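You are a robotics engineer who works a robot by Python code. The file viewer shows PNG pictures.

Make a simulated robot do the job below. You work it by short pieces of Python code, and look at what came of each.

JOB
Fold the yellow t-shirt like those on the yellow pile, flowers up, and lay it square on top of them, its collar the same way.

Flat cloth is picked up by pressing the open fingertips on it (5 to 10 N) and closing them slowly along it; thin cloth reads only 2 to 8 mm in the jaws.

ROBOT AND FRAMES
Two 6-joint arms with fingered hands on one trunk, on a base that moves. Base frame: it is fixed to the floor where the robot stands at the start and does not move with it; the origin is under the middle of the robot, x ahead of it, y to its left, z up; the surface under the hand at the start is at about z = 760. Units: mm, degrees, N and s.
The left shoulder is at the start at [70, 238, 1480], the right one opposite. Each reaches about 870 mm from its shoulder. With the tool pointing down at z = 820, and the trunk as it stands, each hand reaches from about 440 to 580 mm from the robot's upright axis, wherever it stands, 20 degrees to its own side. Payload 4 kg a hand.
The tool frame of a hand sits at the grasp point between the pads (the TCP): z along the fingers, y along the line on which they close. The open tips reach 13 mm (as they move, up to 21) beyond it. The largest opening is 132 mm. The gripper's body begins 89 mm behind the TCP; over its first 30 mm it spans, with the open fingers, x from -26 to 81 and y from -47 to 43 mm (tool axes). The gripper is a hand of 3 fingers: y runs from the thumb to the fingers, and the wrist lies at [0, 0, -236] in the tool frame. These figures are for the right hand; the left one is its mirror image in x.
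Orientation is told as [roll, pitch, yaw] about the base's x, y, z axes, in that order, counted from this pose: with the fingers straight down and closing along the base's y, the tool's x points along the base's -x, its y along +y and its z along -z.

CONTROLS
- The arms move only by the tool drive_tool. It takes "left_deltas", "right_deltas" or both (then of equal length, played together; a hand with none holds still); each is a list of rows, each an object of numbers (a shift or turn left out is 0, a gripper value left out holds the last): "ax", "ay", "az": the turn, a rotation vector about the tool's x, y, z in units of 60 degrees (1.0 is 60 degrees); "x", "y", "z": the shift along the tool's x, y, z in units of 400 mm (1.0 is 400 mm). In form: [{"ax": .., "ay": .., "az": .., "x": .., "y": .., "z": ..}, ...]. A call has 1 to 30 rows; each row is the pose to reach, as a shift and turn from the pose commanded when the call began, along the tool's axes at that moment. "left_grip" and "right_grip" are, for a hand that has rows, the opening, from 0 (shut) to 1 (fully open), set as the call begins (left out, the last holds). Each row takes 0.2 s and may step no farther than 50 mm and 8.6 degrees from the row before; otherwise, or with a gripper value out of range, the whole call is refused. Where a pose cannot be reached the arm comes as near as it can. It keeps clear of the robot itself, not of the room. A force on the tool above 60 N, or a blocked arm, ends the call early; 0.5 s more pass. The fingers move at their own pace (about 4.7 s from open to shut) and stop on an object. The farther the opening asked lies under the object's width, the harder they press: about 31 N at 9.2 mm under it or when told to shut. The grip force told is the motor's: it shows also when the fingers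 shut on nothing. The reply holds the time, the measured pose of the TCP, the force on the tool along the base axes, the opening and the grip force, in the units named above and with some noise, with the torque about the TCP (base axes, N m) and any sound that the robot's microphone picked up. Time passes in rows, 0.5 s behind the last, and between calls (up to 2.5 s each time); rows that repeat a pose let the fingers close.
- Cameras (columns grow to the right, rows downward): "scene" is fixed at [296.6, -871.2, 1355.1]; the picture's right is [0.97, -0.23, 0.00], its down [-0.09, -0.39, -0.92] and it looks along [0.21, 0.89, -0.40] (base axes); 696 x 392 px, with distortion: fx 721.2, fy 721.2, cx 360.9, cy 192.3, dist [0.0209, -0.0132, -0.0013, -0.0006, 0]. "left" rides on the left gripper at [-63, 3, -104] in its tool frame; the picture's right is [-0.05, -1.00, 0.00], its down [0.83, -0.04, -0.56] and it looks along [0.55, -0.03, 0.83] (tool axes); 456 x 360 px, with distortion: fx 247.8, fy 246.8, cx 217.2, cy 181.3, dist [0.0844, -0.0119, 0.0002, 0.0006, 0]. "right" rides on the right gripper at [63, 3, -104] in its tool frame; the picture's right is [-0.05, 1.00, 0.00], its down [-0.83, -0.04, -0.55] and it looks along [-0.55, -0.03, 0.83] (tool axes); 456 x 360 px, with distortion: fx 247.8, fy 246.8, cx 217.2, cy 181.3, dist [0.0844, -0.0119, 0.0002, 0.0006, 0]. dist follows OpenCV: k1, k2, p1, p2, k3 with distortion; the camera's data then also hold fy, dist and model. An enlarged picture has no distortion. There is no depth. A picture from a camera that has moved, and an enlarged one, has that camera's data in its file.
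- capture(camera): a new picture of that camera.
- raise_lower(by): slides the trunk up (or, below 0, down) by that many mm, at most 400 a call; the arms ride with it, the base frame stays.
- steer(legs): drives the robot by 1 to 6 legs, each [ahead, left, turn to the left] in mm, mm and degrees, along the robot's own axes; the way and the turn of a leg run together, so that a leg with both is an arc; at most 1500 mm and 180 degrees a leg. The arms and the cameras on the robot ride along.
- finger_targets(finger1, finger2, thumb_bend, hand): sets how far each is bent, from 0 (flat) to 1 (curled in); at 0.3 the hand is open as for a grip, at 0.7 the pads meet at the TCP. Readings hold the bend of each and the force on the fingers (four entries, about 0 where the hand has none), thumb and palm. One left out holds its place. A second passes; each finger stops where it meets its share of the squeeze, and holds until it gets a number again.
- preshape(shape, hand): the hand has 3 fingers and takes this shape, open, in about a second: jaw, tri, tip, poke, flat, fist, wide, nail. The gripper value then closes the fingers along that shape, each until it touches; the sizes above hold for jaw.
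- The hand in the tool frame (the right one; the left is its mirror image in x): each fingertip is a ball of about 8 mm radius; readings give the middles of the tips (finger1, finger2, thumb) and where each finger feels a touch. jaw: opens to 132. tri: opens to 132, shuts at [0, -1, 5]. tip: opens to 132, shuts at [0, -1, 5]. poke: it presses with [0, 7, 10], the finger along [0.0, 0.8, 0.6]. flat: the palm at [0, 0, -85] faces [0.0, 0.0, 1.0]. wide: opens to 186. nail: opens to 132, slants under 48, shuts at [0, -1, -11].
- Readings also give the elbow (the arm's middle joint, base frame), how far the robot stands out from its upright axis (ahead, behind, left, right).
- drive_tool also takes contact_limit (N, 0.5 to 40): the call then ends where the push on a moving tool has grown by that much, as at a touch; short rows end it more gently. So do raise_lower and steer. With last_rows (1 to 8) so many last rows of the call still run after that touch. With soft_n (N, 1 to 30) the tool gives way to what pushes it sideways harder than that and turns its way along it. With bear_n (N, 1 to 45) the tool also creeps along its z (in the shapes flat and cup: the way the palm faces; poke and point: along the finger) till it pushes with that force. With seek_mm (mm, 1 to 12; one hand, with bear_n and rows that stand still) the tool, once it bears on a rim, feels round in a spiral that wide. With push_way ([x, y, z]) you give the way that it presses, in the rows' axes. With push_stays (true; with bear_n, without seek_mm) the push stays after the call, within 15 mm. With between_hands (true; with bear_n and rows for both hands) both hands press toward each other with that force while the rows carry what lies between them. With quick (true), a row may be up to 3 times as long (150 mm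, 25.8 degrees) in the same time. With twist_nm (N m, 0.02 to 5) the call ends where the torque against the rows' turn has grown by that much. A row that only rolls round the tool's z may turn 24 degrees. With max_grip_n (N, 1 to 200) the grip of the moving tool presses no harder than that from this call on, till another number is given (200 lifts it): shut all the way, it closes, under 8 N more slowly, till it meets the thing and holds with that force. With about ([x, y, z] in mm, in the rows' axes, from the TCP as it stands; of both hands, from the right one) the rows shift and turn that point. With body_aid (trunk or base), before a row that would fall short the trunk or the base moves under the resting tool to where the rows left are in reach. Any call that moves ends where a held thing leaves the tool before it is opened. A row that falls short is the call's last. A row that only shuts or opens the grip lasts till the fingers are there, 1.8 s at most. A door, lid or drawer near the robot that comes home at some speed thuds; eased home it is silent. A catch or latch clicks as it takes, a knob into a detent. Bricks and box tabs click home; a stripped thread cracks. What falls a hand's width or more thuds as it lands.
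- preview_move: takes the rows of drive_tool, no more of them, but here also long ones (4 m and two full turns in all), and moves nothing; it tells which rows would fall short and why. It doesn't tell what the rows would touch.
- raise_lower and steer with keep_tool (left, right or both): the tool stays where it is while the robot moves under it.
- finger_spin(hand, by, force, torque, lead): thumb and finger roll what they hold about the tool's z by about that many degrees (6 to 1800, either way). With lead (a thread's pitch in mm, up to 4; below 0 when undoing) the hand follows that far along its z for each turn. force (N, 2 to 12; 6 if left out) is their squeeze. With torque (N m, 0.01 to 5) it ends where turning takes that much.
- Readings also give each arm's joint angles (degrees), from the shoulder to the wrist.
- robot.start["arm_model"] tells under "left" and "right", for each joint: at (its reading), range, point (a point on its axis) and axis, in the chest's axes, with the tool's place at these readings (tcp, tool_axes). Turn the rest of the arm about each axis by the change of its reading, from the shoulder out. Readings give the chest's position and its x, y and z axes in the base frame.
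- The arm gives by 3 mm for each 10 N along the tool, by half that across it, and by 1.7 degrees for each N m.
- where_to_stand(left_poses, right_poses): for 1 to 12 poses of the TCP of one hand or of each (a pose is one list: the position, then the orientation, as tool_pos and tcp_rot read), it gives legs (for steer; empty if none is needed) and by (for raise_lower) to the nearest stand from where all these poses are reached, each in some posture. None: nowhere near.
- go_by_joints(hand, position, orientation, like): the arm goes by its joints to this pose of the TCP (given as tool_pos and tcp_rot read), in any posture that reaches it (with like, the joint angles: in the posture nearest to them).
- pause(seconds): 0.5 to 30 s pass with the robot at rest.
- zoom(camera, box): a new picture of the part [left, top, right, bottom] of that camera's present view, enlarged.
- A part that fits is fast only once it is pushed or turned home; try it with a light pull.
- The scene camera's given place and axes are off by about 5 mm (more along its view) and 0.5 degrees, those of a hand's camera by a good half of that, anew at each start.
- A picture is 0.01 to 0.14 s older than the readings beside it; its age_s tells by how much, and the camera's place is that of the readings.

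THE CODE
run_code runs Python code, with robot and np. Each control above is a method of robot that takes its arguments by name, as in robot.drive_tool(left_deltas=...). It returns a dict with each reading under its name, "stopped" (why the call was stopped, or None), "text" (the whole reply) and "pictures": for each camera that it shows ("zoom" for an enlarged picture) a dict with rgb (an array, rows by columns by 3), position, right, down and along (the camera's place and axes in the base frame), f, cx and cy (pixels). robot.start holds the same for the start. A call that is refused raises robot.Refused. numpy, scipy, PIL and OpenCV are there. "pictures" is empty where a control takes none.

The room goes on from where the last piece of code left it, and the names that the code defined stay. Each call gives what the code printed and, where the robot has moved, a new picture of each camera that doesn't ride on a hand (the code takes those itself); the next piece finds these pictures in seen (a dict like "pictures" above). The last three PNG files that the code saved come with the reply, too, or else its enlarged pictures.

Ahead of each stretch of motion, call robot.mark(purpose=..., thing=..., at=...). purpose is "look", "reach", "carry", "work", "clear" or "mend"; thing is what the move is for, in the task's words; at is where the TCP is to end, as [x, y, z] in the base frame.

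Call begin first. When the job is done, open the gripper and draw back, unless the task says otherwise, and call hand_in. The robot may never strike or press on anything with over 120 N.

Request:
begin()

```text
The code runs in /workdir/runs/start0.
t: 0.0
left_tool_pos: [514.5, 290.9, 1067.5]
left_tcp_rot: [0.0, 0.0, 0.0]
left_contact_force: [0.0, 0.0, 0.0]
left_moment: [0.0, 0.0, 0.0]
left_gripper_width: 131.9
left_finger_force: 0.0
left_shape: jaw
left_bend: [0.3, 0.3, 0.3]
left_finger forces: [0.0, 0.0, 0.1, 0.0, 0.1, 0.0]
left_fingertips: [[-12.0, 74.3, 5.0], [12.3, 73.5, 4.8], [-0.1, -75.1, 3.6]]
left_joint angles: [21.5, 9.3, 0.0, 94.1, 9.6, -115.4, 90.8]
left_elbow: [214.0, 289.0, 1197.0]
right_tool_pos: [557.7, -152.2, 1003.3]
right_tcp_rot: [-0.1, 0.0, 0.0]
right_contact_force: [0.0, 0.0, 0.0]
right_moment: [0.0, 0.0, 0.0]
right_gripper_width: 131.9
right_finger_force: 0.0
right_shape: jaw
right_bend: [0.3, 0.3, 0.3]
right_finger forces: [0.0, 0.1, 0.0, 0.1, 0.0, 0.0]
right_fingertips: [[12.1, 73.9, 4.8], [-12.2, 74.3, 4.8], [0.1, -75.2, 4.2]]
right_joint angles: [27.0, -11.2, 0.0, 73.1, -10.2, -100.3, -86.7]
right_elbow: [240.0, -176.0, 1214.0]
trunk travel left (down, up): [-926.0, 14.0]
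robot x, y, heading: [1.6, 0.5, -0.2]
stands out: [600.0, 240.0, 370.0, 300.0]
chest position: [4.1, 0.7, 1479.5]
chest axes: [[1.0, 0.0, -0.0028], [0.0, 1.0, -0.0005], [0.0028, 0.0005, 1.0]]
at 0 s; pictures: scene
```

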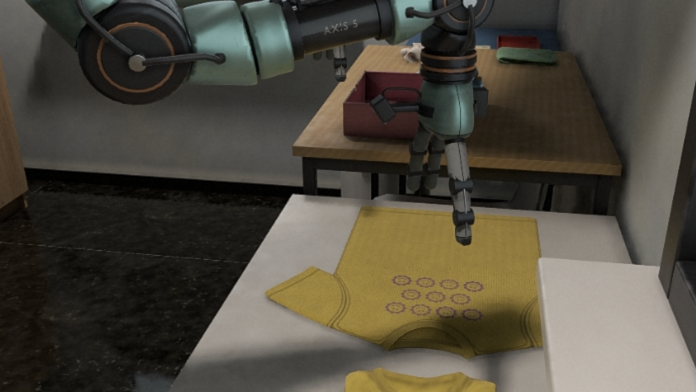

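```python
from PIL import Image
import cv2
print(robot.start.keys())
def save(p,name,s=1):
    im=Image.fromarray(p['rgb'])
    if s!=1: im=im.resize((int(im.width*s),int(im.height*s)),Image.LANCZOS)
    im.save(name)
P={}
for c in ['scene','left','right']:
    r=robot.capture(camera=c)
    P[c]=r['pictures'][c]
    print(c,{k:v for k,v in P[c].items() if k!='rgb'})
    save(P[c],c+'.png',2)
print(robot.start['arm_model'])
```

```text
dict_keys(['stopped', 'text', 't', 'left_tool_pos', 'left_tcp_rot', 'left_contact_force', 'left_moment', 'left_gripper_width', 'left_finger_force', 'left_shape', 'left_bend', 'left_finger forces', 'left_fingertips', 'left_joint angles', 'left_elbow', 'right_tool_pos', 'right_tcp_rot', 'right_contact_force', 'right_moment', 'right_gripper_width', 'right_finger_force', 'right_shape', 'right_bend', 'right_finger forces', 'right_fingertips', 'right_joint angles', 'right_elbow', 'trunk travel left (down, up)', 'robot x, y, heading', 'stands out', 'chest position', 'chest axes', 'pictures', 'arm_model'])
scene {'position': array([ 296.6, -871.2, 1355.1]), 'right': array([ 0.9741, -0.2261,  0.    ]), 'down': array([-0.0912, -0.393 , -0.915 ]), 'along': array([ 0.2069,  0.8913, -0.4034]), 'f': 721.2, 'cx': 360.9, 'cy': 192.3, 'fy': 721.2, 'dist': array([ 0.0209, -0.0132, -0.0013, -0.0006,  0.    ]), 'model': 'radial', 'age_s': 0.025}
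left {'position': array([ 577.7,  293.3, 1172.3]), 'right': array([ 5.220e-02, -9.986e-01,  9.000e-04]), 'down': array([-0.8304, -0.0429,  0.5555]), 'along': array([-0.5547, -0.0297, -0.8315]), 'f': 247.8, 'cx': 217.2, 'cy': 181.3, 'fy': 246.8, 'dist': array([ 0.0844, -0.0119,  0.0002,  0.0006,  0.    ]), 'model': 'radial', 'age_s': 0.034}
right {'position': array([ 494.2, -149.2, 1107.7]), 'right': array([ 0.0525,  0.9986, -0.002 ]), 'down': array([ 0.8307, -0.0426,  0.555 ]), 'along': array([ 0.5541, -0.0309, -0.8318]), 'f': 247.8, 'cx': 217.2, 'cy': 181.3, 'fy': 246.8, 'dist': array([ 0.0844, -0.0119,  0.0002,  0.0006,  0.    ]), 'model': 'radial', 'age_s': 0.022}
{'left': {'at': [21.45, 9.26, 0.0, 94.13, 9.56, -115.38, 90.76], 'range': [[-66.0, 170.0], [-23.0, 147.0], [0.0, 0.0], [2.0, 144.0], [-164.0, 164.0], [-115.0, 115.0], [-172.0, 172.0]], 'point': [[65.9, 167.1, 0.7], [65.9, 236.9, 0.7], [100.8, 252.5, -87.5], [210.2, 288.7, -282.3], [314.0, 292.3, -265.2], [507.3, 289.8, -172.2], [507.6, 289.8, -227.2]], 'axis': [[0.0, -1.0, -0.0005], [0.9297, -0.0002, 0.3683], [0.0, 0.0, 0.0], [0.0593, -0.9869, -0.1502], [-0.9011, 0.0118, -0.4334], [-0.0128, -0.9999, -0.0005], [-0.0052, -0.0005, 1.0]], 'slides': [False, False, False, False, False, False, False], 'tcp': [508.5, 289.9, -408.6], 'tool_axes': [[-1.0, -0.0005, -0.0052], [-0.0005, 1.0, 0.0005], [0.0052, 0.0005, -1.0]]}, 'right': {'at': [27.03, -11.15, 0.0, 73.09, -10.17, -100.28, -86.71], 'range': [[-66.0, 170.0], [-23.0, 147.0], [0.0, 0.0], [2.0, 144.0], [-164.0, 164.0], [-115.0, 115.0], [-172.0, 172.0]], 'point': [[65.9, -168.6, 0.5], [65.9, -238.4, 0.5], [109.0, -219.8, -83.4], [236.2, -176.3, -265.5], [340.3, -165.0, -276.0], [550.9, -153.0, -236.6], [551.1, -153.0, -291.6]], 'axis': [[0.0, -1.0, -0.0005], [-0.8895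, 0.0002, -0.4569], [0.0, 0.0, 0.0], [0.0884, -0.981, -0.1726], [0.9814, 0.0562, 0.1834], [0.0569, -0.9984, 0.0011], [0.0051, -0.0008, -1.0]], 'slides': [False, False, False, False, False, False, False], 'tcp': [552.1, -153.2, -473.0], 'tool_axes': [[-1.0, 0.0005, -0.0051], [0.0005, 1.0, -0.0008], [0.0051, -0.0008, -1.0]]}}
at 0 s; pictures: scene.png, left.png, right.png
```

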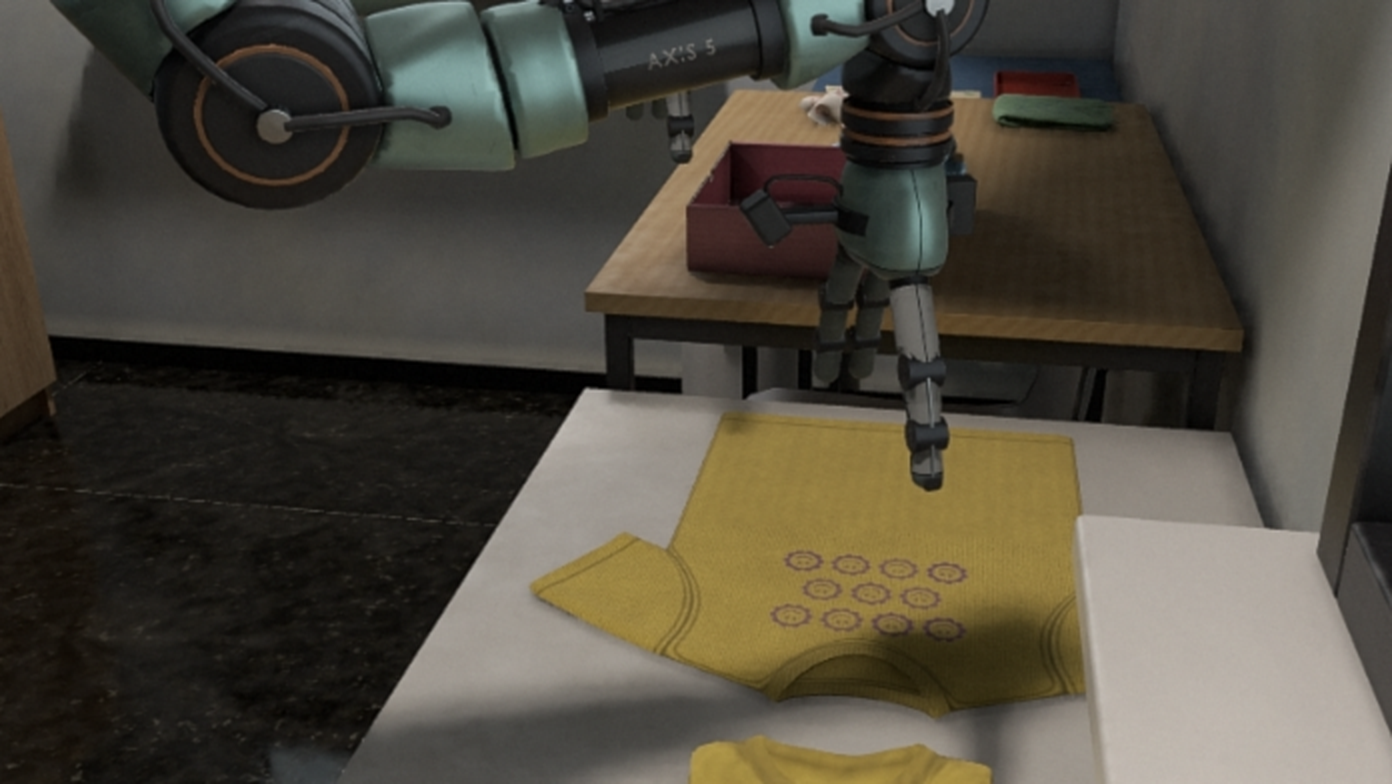

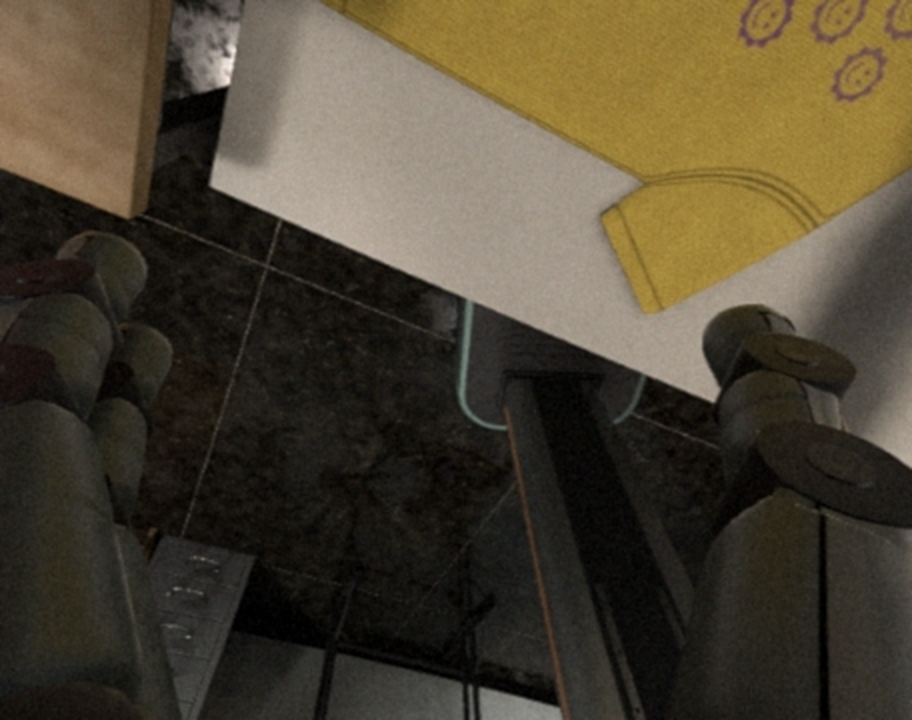

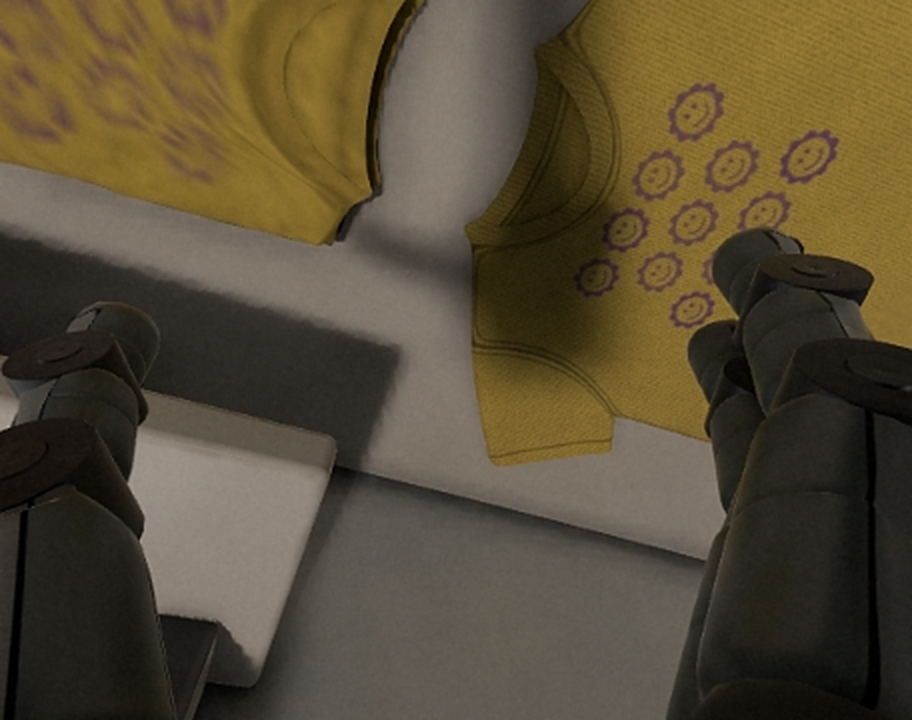

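```python
def proj(p,X):
    X=np.asarray(X,float); d=X-p['position']
    z=d@p['along']; x=d@p['right']/z; y=d@p['down']/z
    k=p.get('dist',None)
    if k is not None:
        r2=x*x+y*y; f=1+k[0]*r2+k[1]*r2*r2+k[4]*r2**3
        x,y=x*f+2*k[2]*x*y+k[3]*(r2+2*x*x), y*f+k[2]*(r2+2*y*y)+2*k[3]*x*y
        bad=(r2>2.2)
    else: bad=z<0
    u=p['f']*x+p['cx']; v=p.get('fy',p['f'])*y+p['cy']
    u=np.where((z<=0)|bad,-1e4,u)
    return np.stack([u,v],-1)
def ray(p,u,v):
    K=np.array([[p['f'],0,p['cx']],[0,p.get('fy',p['f']),p['cy']],[0,0,1]])
    k=p.get('dist',None)
    if k is None: k=np.zeros(5)
    x,y=cv2.undistortPoints(np.array([[[u,v]]],float),K,np.array(k,float))[0,0]
    return p['along']+x*p['right']+y*p['down']
def unp(p,u,v,z=760):
    d=ray(p,u,v); return p['position']+d*(z-p['position'][2])/d[2]
def ortho(p,xr=(150,1150),yr=(-700,500),z=760,s=1.0,grid=100):
    # picture: up=+x, left=+y
    xs=np.arange(xr[1],xr[0],-1/s); ys=np.arange(yr[1],yr[0],-1/s)
    X,Y=np.meshgrid(xs,ys,indexing='ij')
    uv=proj(p,np.stack([X,Y,np.full_like(X,z)],-1)).astype(np.float32)
    im=cv2.remap(p['rgb'],uv[...,0],uv[...,1],cv2.INTER_CUBIC)
    im=np.ascontiguousarray(im)
    if grid:
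        ov=im.copy()
        for x in range(int(np.ceil(xr[0]/grid)*grid),xr[1]+1,grid):
            r=int((xr[1]-x)*s); cv2.line(ov,(0,r),(im.shape[1],r),(0,255,255),1); cv2.putText(im,str(x),(2,r-2),0,0.45,(0,255,255),1); cv2.putText(ov,str(x),(2,r-2),0,0.45,(0,255,255),1)
        for y in range(int(np.ceil(yr[0]/grid)*grid),yr[1]+1,grid):
            c=int((yr[1]-y)*s); cv2.line(ov,(c,0),(c,im.shape[0]),(0,255,255),1); cv2.putText(im,str(y),(c+2,12),0,0.45,(0,255,255),1);cv2.putText(ov,str(y),(c+2,12),0,0.45,(0,255,255),1)
        im=cv2.addWeighted(im,0.7,ov,0.3,0)
    return im
for c in P: Image.fromarray(ortho(P[c])).save('o_'+c+'.png')
```

```text
at 0 s; pictures: o_scene.png, o_left.png, o_right.png
```

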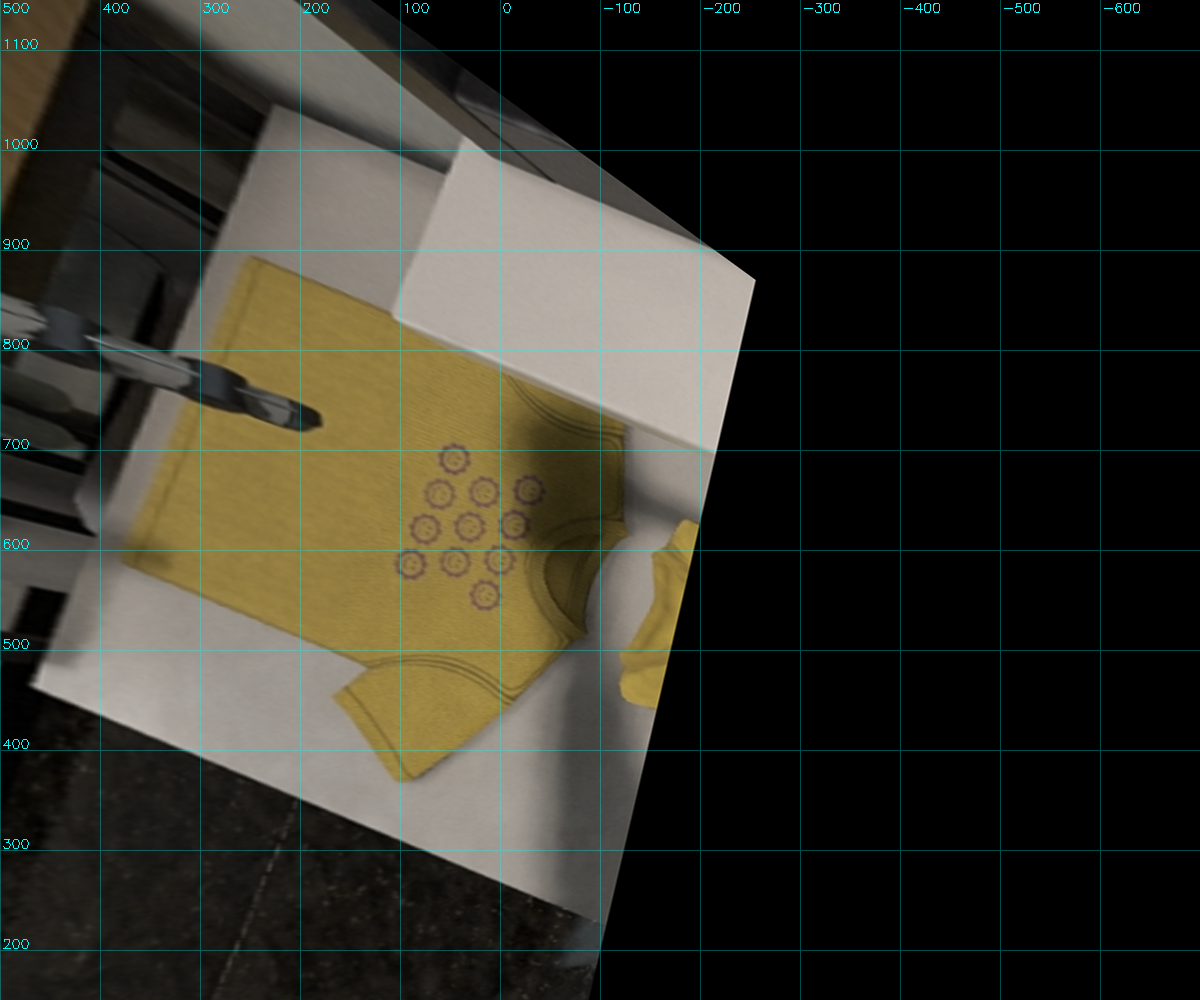

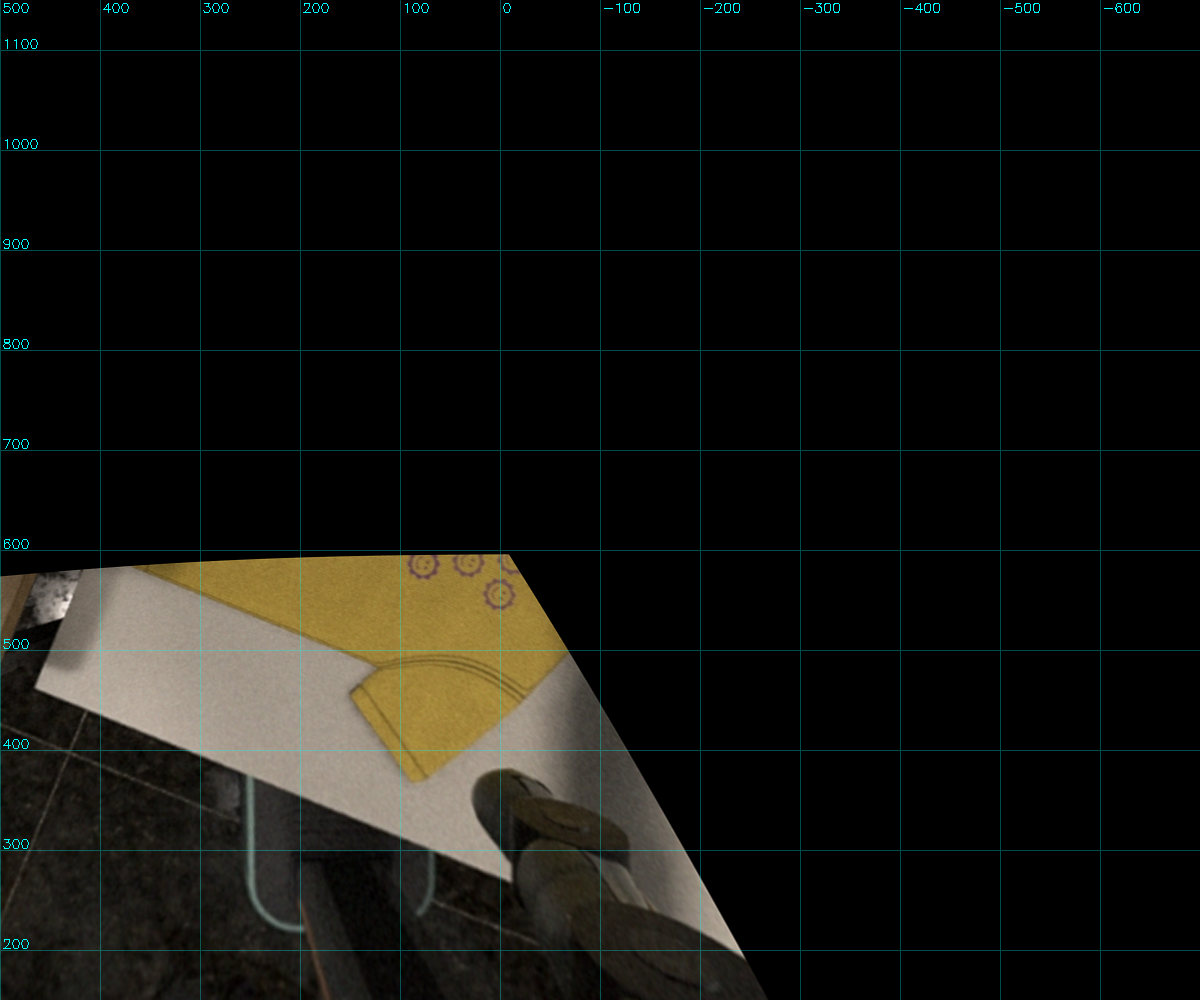

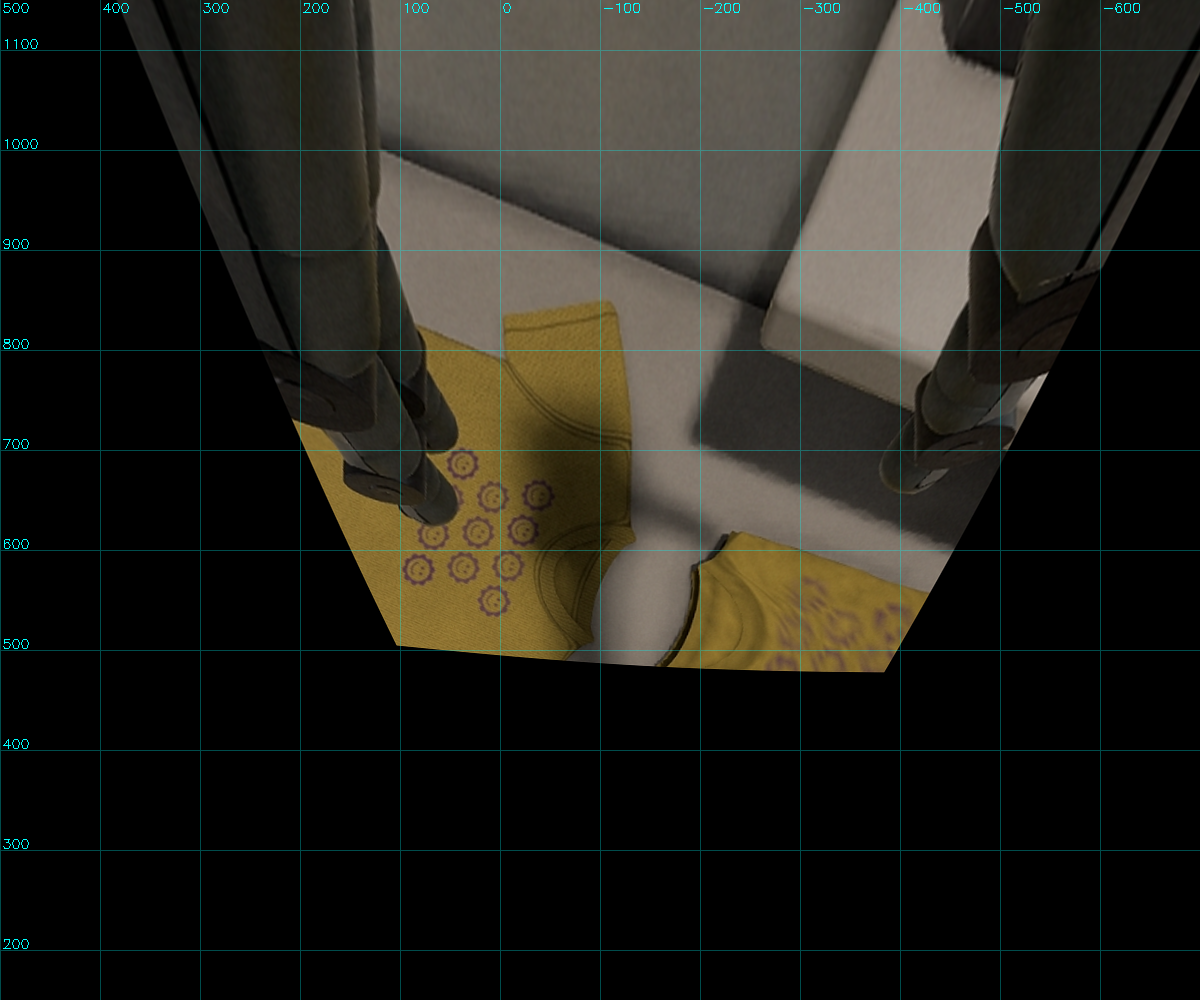

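```python
import time
def tri(obs):
    A=np.zeros((3,3));b=np.zeros(3)
    for p,u,v in obs:
        d=ray(p,u,v);d/=np.linalg.norm(d);M=np.eye(3)-np.outer(d,d);A+=M;b+=M@p['position']
    X=np.linalg.solve(A,b)
    return X,[np.round(proj(p,X)-[u,v],1) for p,u,v in obs]
print('sill',tri([(P['scene'],540,258.5),(P['right'],166.5,219)]))
print('flower',tri([(P['scene'],791/2,616/2),(P['right'],696/2,111/2),(P['left'],859/2,74/2)]))
print('pile collar',tri([(P['scene'],922/2,744/2),(P['right'],372/2,192/2)]))
print('pile corner',tri([(P['scene'],988/2,766/2),(P['right'],332/2,243/2)]))
z=robot.zoom(camera='scene',box=[320,320,520,392]); save(z['pictures']['zoom'],'z1.png',1.5)
z=robot.zoom(camera='right',box=[0,0,240,150]); save(z['pictures']['zoom'],'z2.png',2)
im=ortho(P['left'],xr=(-600,700),yr=(-600,700),z=250,s=0.7)
Image.fromarray(np.clip(255*(im/255.)**0.5,0,255).astype(np.uint8)).save('z3.png')
```

```text
sill (array([ 656.26623715, -204.78618257,  941.94332714]), [array([-6.5,  5.8]), array([-0., 11.])])
flower (array([552.4677567 ,   4.73316861, 765.01037746]), [array([-0.2,  0.3]), array([-1.1,  4.2]), array([-2.3,  3.6])])
pile collar (array([ 578.04425842, -193.13815232,  793.04500197]), [array([-2.1,  0.5]), array([-0.2,  2.3])])
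pile corner (array([ 608.86563344, -223.14578095,  793.76783983]), [array([-2.1,  0.7]), array([-0.1,  2.1])])
at 0 s; pictures: z1.png, z2.png, z3.png
```

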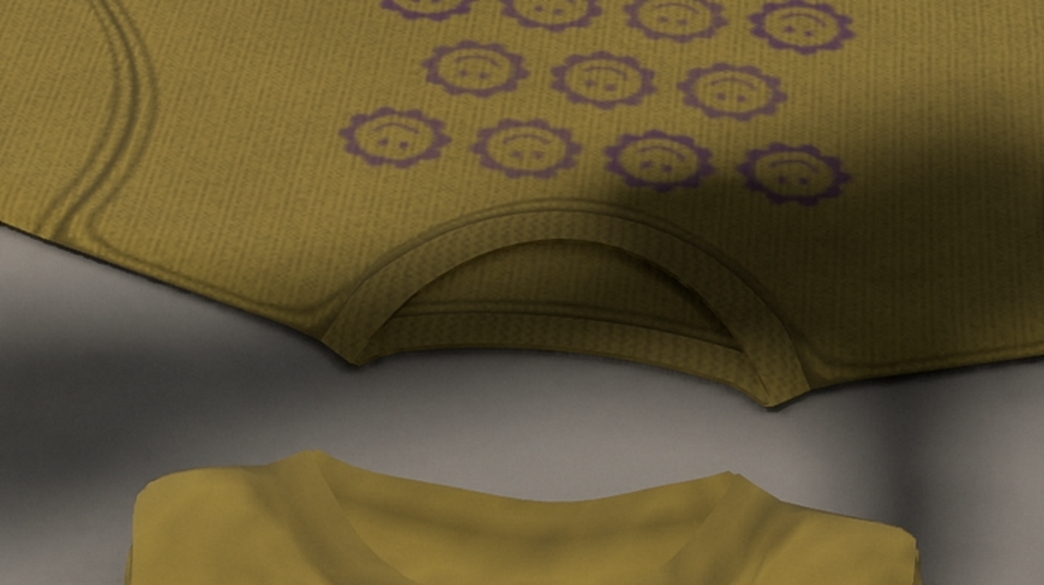

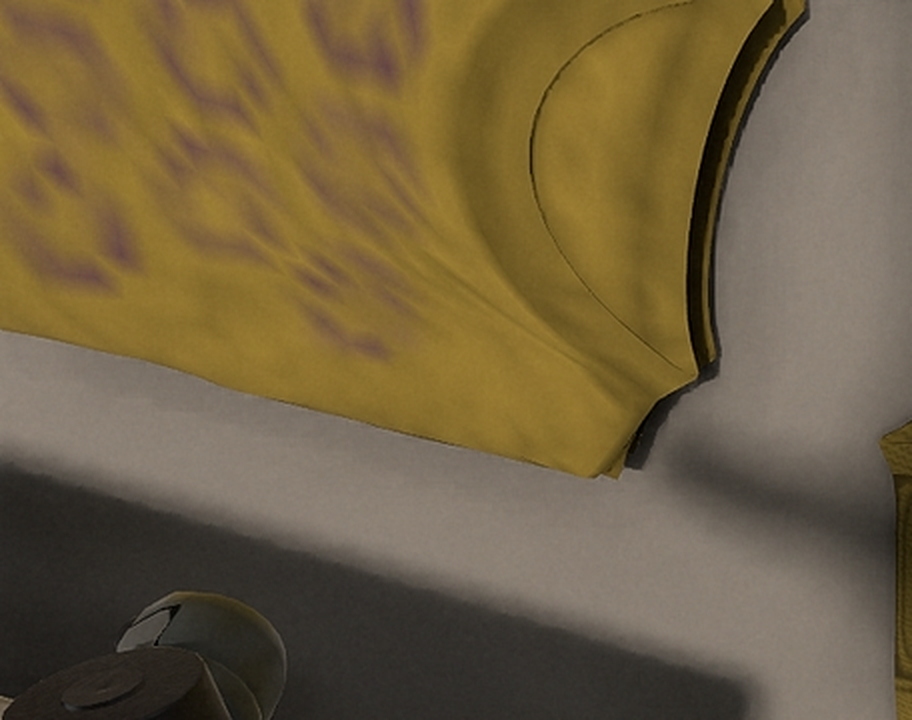

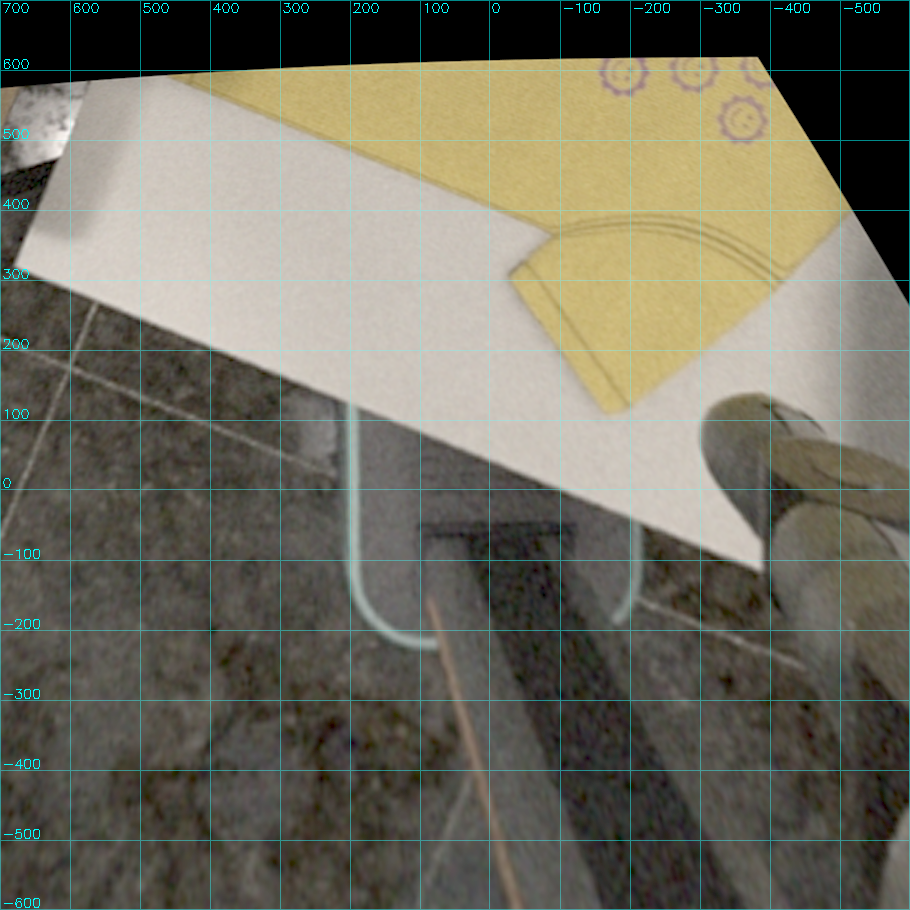

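```python
z=robot.zoom(camera='scene',box=[255,255,375,335]); save(z['pictures']['zoom'],'z1.png',1.5)
z=robot.zoom(camera='scene',box=[340,180,580,260]); save(z['pictures']['zoom'],'z2.png',2)
z=robot.zoom(camera='right',box=[215,0,335,135]); save(z['pictures']['zoom'],'z3.png',2)
print('wood corner',tri([(P['scene'],587/2,293/2),(P['left'],130/2,217/2)]))
print('table corner',tri([(P['scene'],585/2,389/2),(P['left'],209/2,187/2)]))
print('sleeve tip',tri([(P['scene'],530/2,588/2),(P['left'],648/2,314/2)]))
```

```text
wood corner (array([469.70956261, 473.66869381, 860.59017947]), [array([-0.8, -0.4]), array([ 0.4, -1.4])])
table corner (array([462.746506 , 464.9085851, 760.4092038]), [array([-0.7, -0.3]), array([ 0.2, -0.9])])
sleeve tip (array([368.93507574,  86.99680461, 765.52633269]), [array([0.6, 0.2]), array([-0.2,  0.5])])
at 0 s; pictures: z1.png, z2.png, z3.png
```

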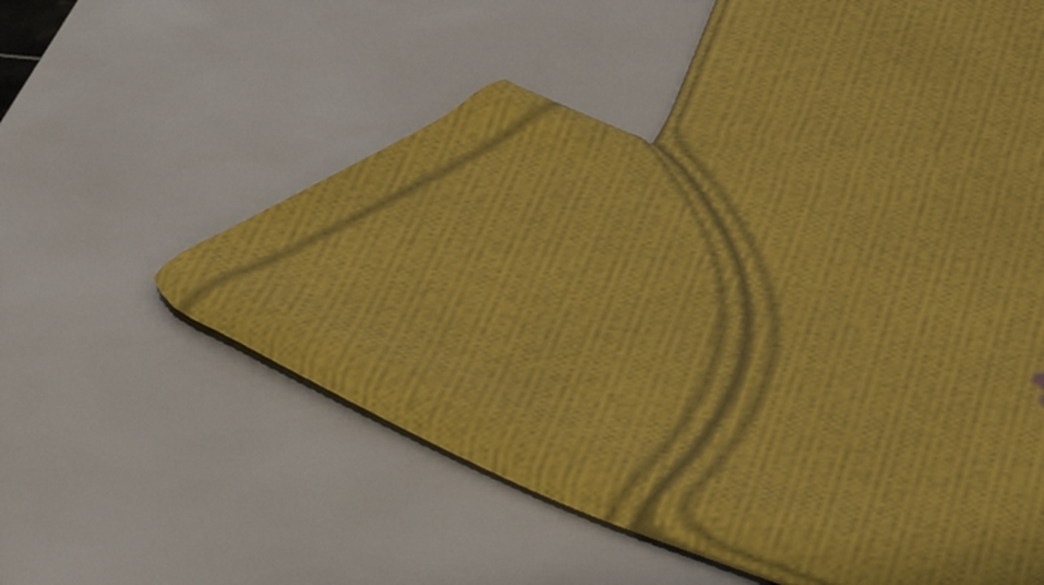

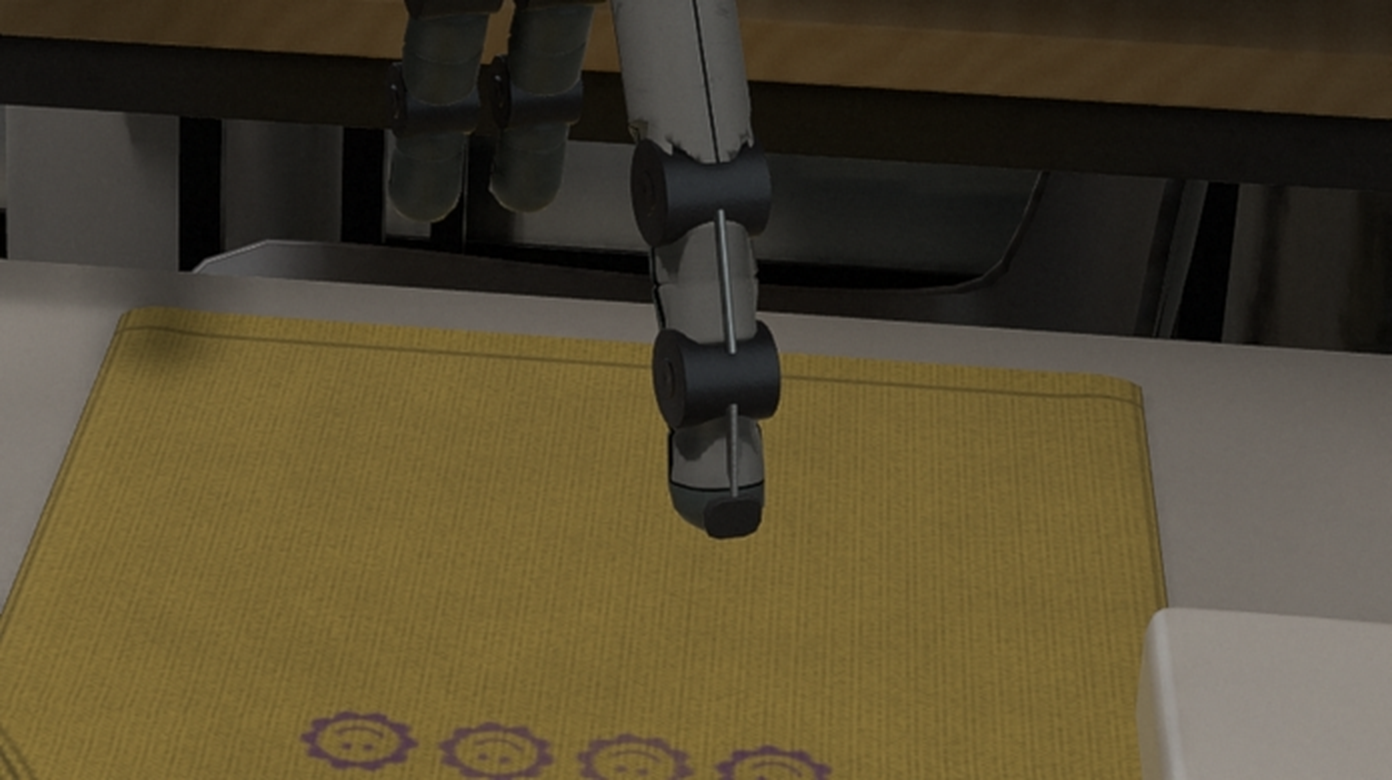

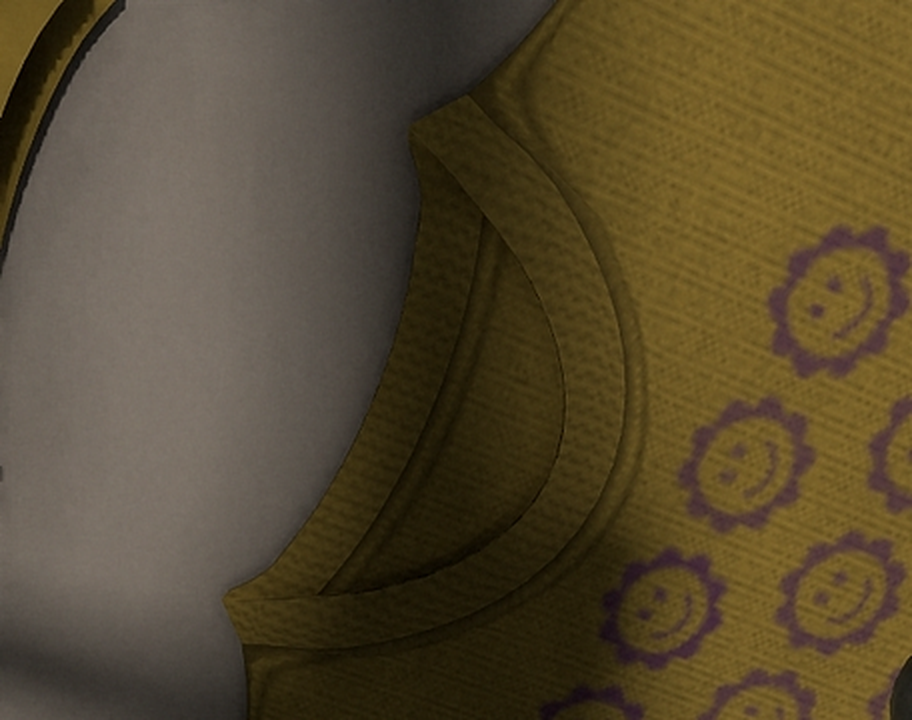

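```python
from scipy.spatial.transform import Rotation as Rot
from scipy.optimize import least_squares
TH=-22.5
def Rz(a): return Rot.from_euler('z',a,degrees=True).as_matrix()
RT=Rz(TH)
def W(u,v,z): return RT@np.array([u,v,z],float)
def T(X): return RT.T@np.asarray(X,float)
def orthoT(p,ur=(200,900),vr=(-300,700),z=762,s=1.3,grid=50,gain=1.0):
    us=np.arange(ur[1],ur[0],-1/s); vs=np.arange(vr[1],vr[0],-1/s)
    U,V=np.meshgrid(us,vs,indexing='ij')
    X=np.stack([U,V,np.full_like(U,z)],-1)@RT.T
    uv=proj(p,X).astype(np.float32)
    im=np.ascontiguousarray(cv2.remap(p['rgb'],uv[...,0],uv[...,1],cv2.INTER_CUBIC))
    im=np.clip(im*gain,0,255).astype(np.uint8)
    if grid:
        ov=im.copy()
        for x in range(int(np.ceil(ur[0]/grid)*grid),ur[1]+1,grid):
            r=int(round((ur[1]-x)*s)); cv2.line(ov,(0,r),(im.shape[1],r),(0,255,255),1)
            for k in (im,ov): cv2.putText(k,str(x),(2,r-2),0,0.45,(0,255,255),1)
        for y in range(int(np.ceil(vr[0]/grid)*grid),vr[1]+1,grid):
            c=int(round((vr[1]-y)*s)); cv2.line(ov,(c,0),(c,im.shape[0]),(0,255,255),1)
            for k in (im,ov): cv2.putText(k,str(y),(c+2,12),0,0.45,(0,255,255),1)
        im=cv2.addWeighted(im,0.75,ov,0.25,0)
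    return im
for c in P: Image.fromarray(orthoT(P[c],z=764,gain=1.2)).save('o_'+c+'.png')
for n,(a,b) in dict(boxL=(688,268),boxR=(835,277),woodfar=(1243,330)).items(): print(n,T(unp(P['scene'],a/2,b/2,860)).round())
for zz in (900,920,940,960):
    print(zz,'scene',T(unp(P['scene'],540,258.5,zz)).round(),T(unp(P['scene'],552,391,zz)).round(),T(unp(P['scene'],659,266.5,zz)).round(),'right',T(unp(P['right'],166.5,219,zz)).round(),T(unp(P['right'],166,235,zz)).round(),T(unp(P['right'],128,343,zz)).round())
```

```text
boxL [339. 708. 860.]
boxR [493. 705. 860.]
woodfar [880. 619. 860.]
900 scene [702. 155. 900.] [ 697. -110.  900.] [849. 159. 900.] right [711.  61. 900.] [736.  66. 900.] [1002.   65.  900.]
920 scene [698. 118. 920.] [ 693. -136.  920.] [838. 121. 920.] right [692.  60. 920.] [715.  65. 920.] [955.  64. 920.]
940 scene [693.  81. 940.] [ 689. -161.  940.] [827.  84. 940.] right [673.  59. 940.] [693.  63. 940.] [908.  63. 940.]
960 scene [689.  44. 960.] [ 685. -187.  960.] [817.  47. 960.] right [654.  58. 960.] [672.  62. 960.] [861.  61. 960.]
at 0 s; pictures: o_scene.png, o_left.png, o_right.png
```

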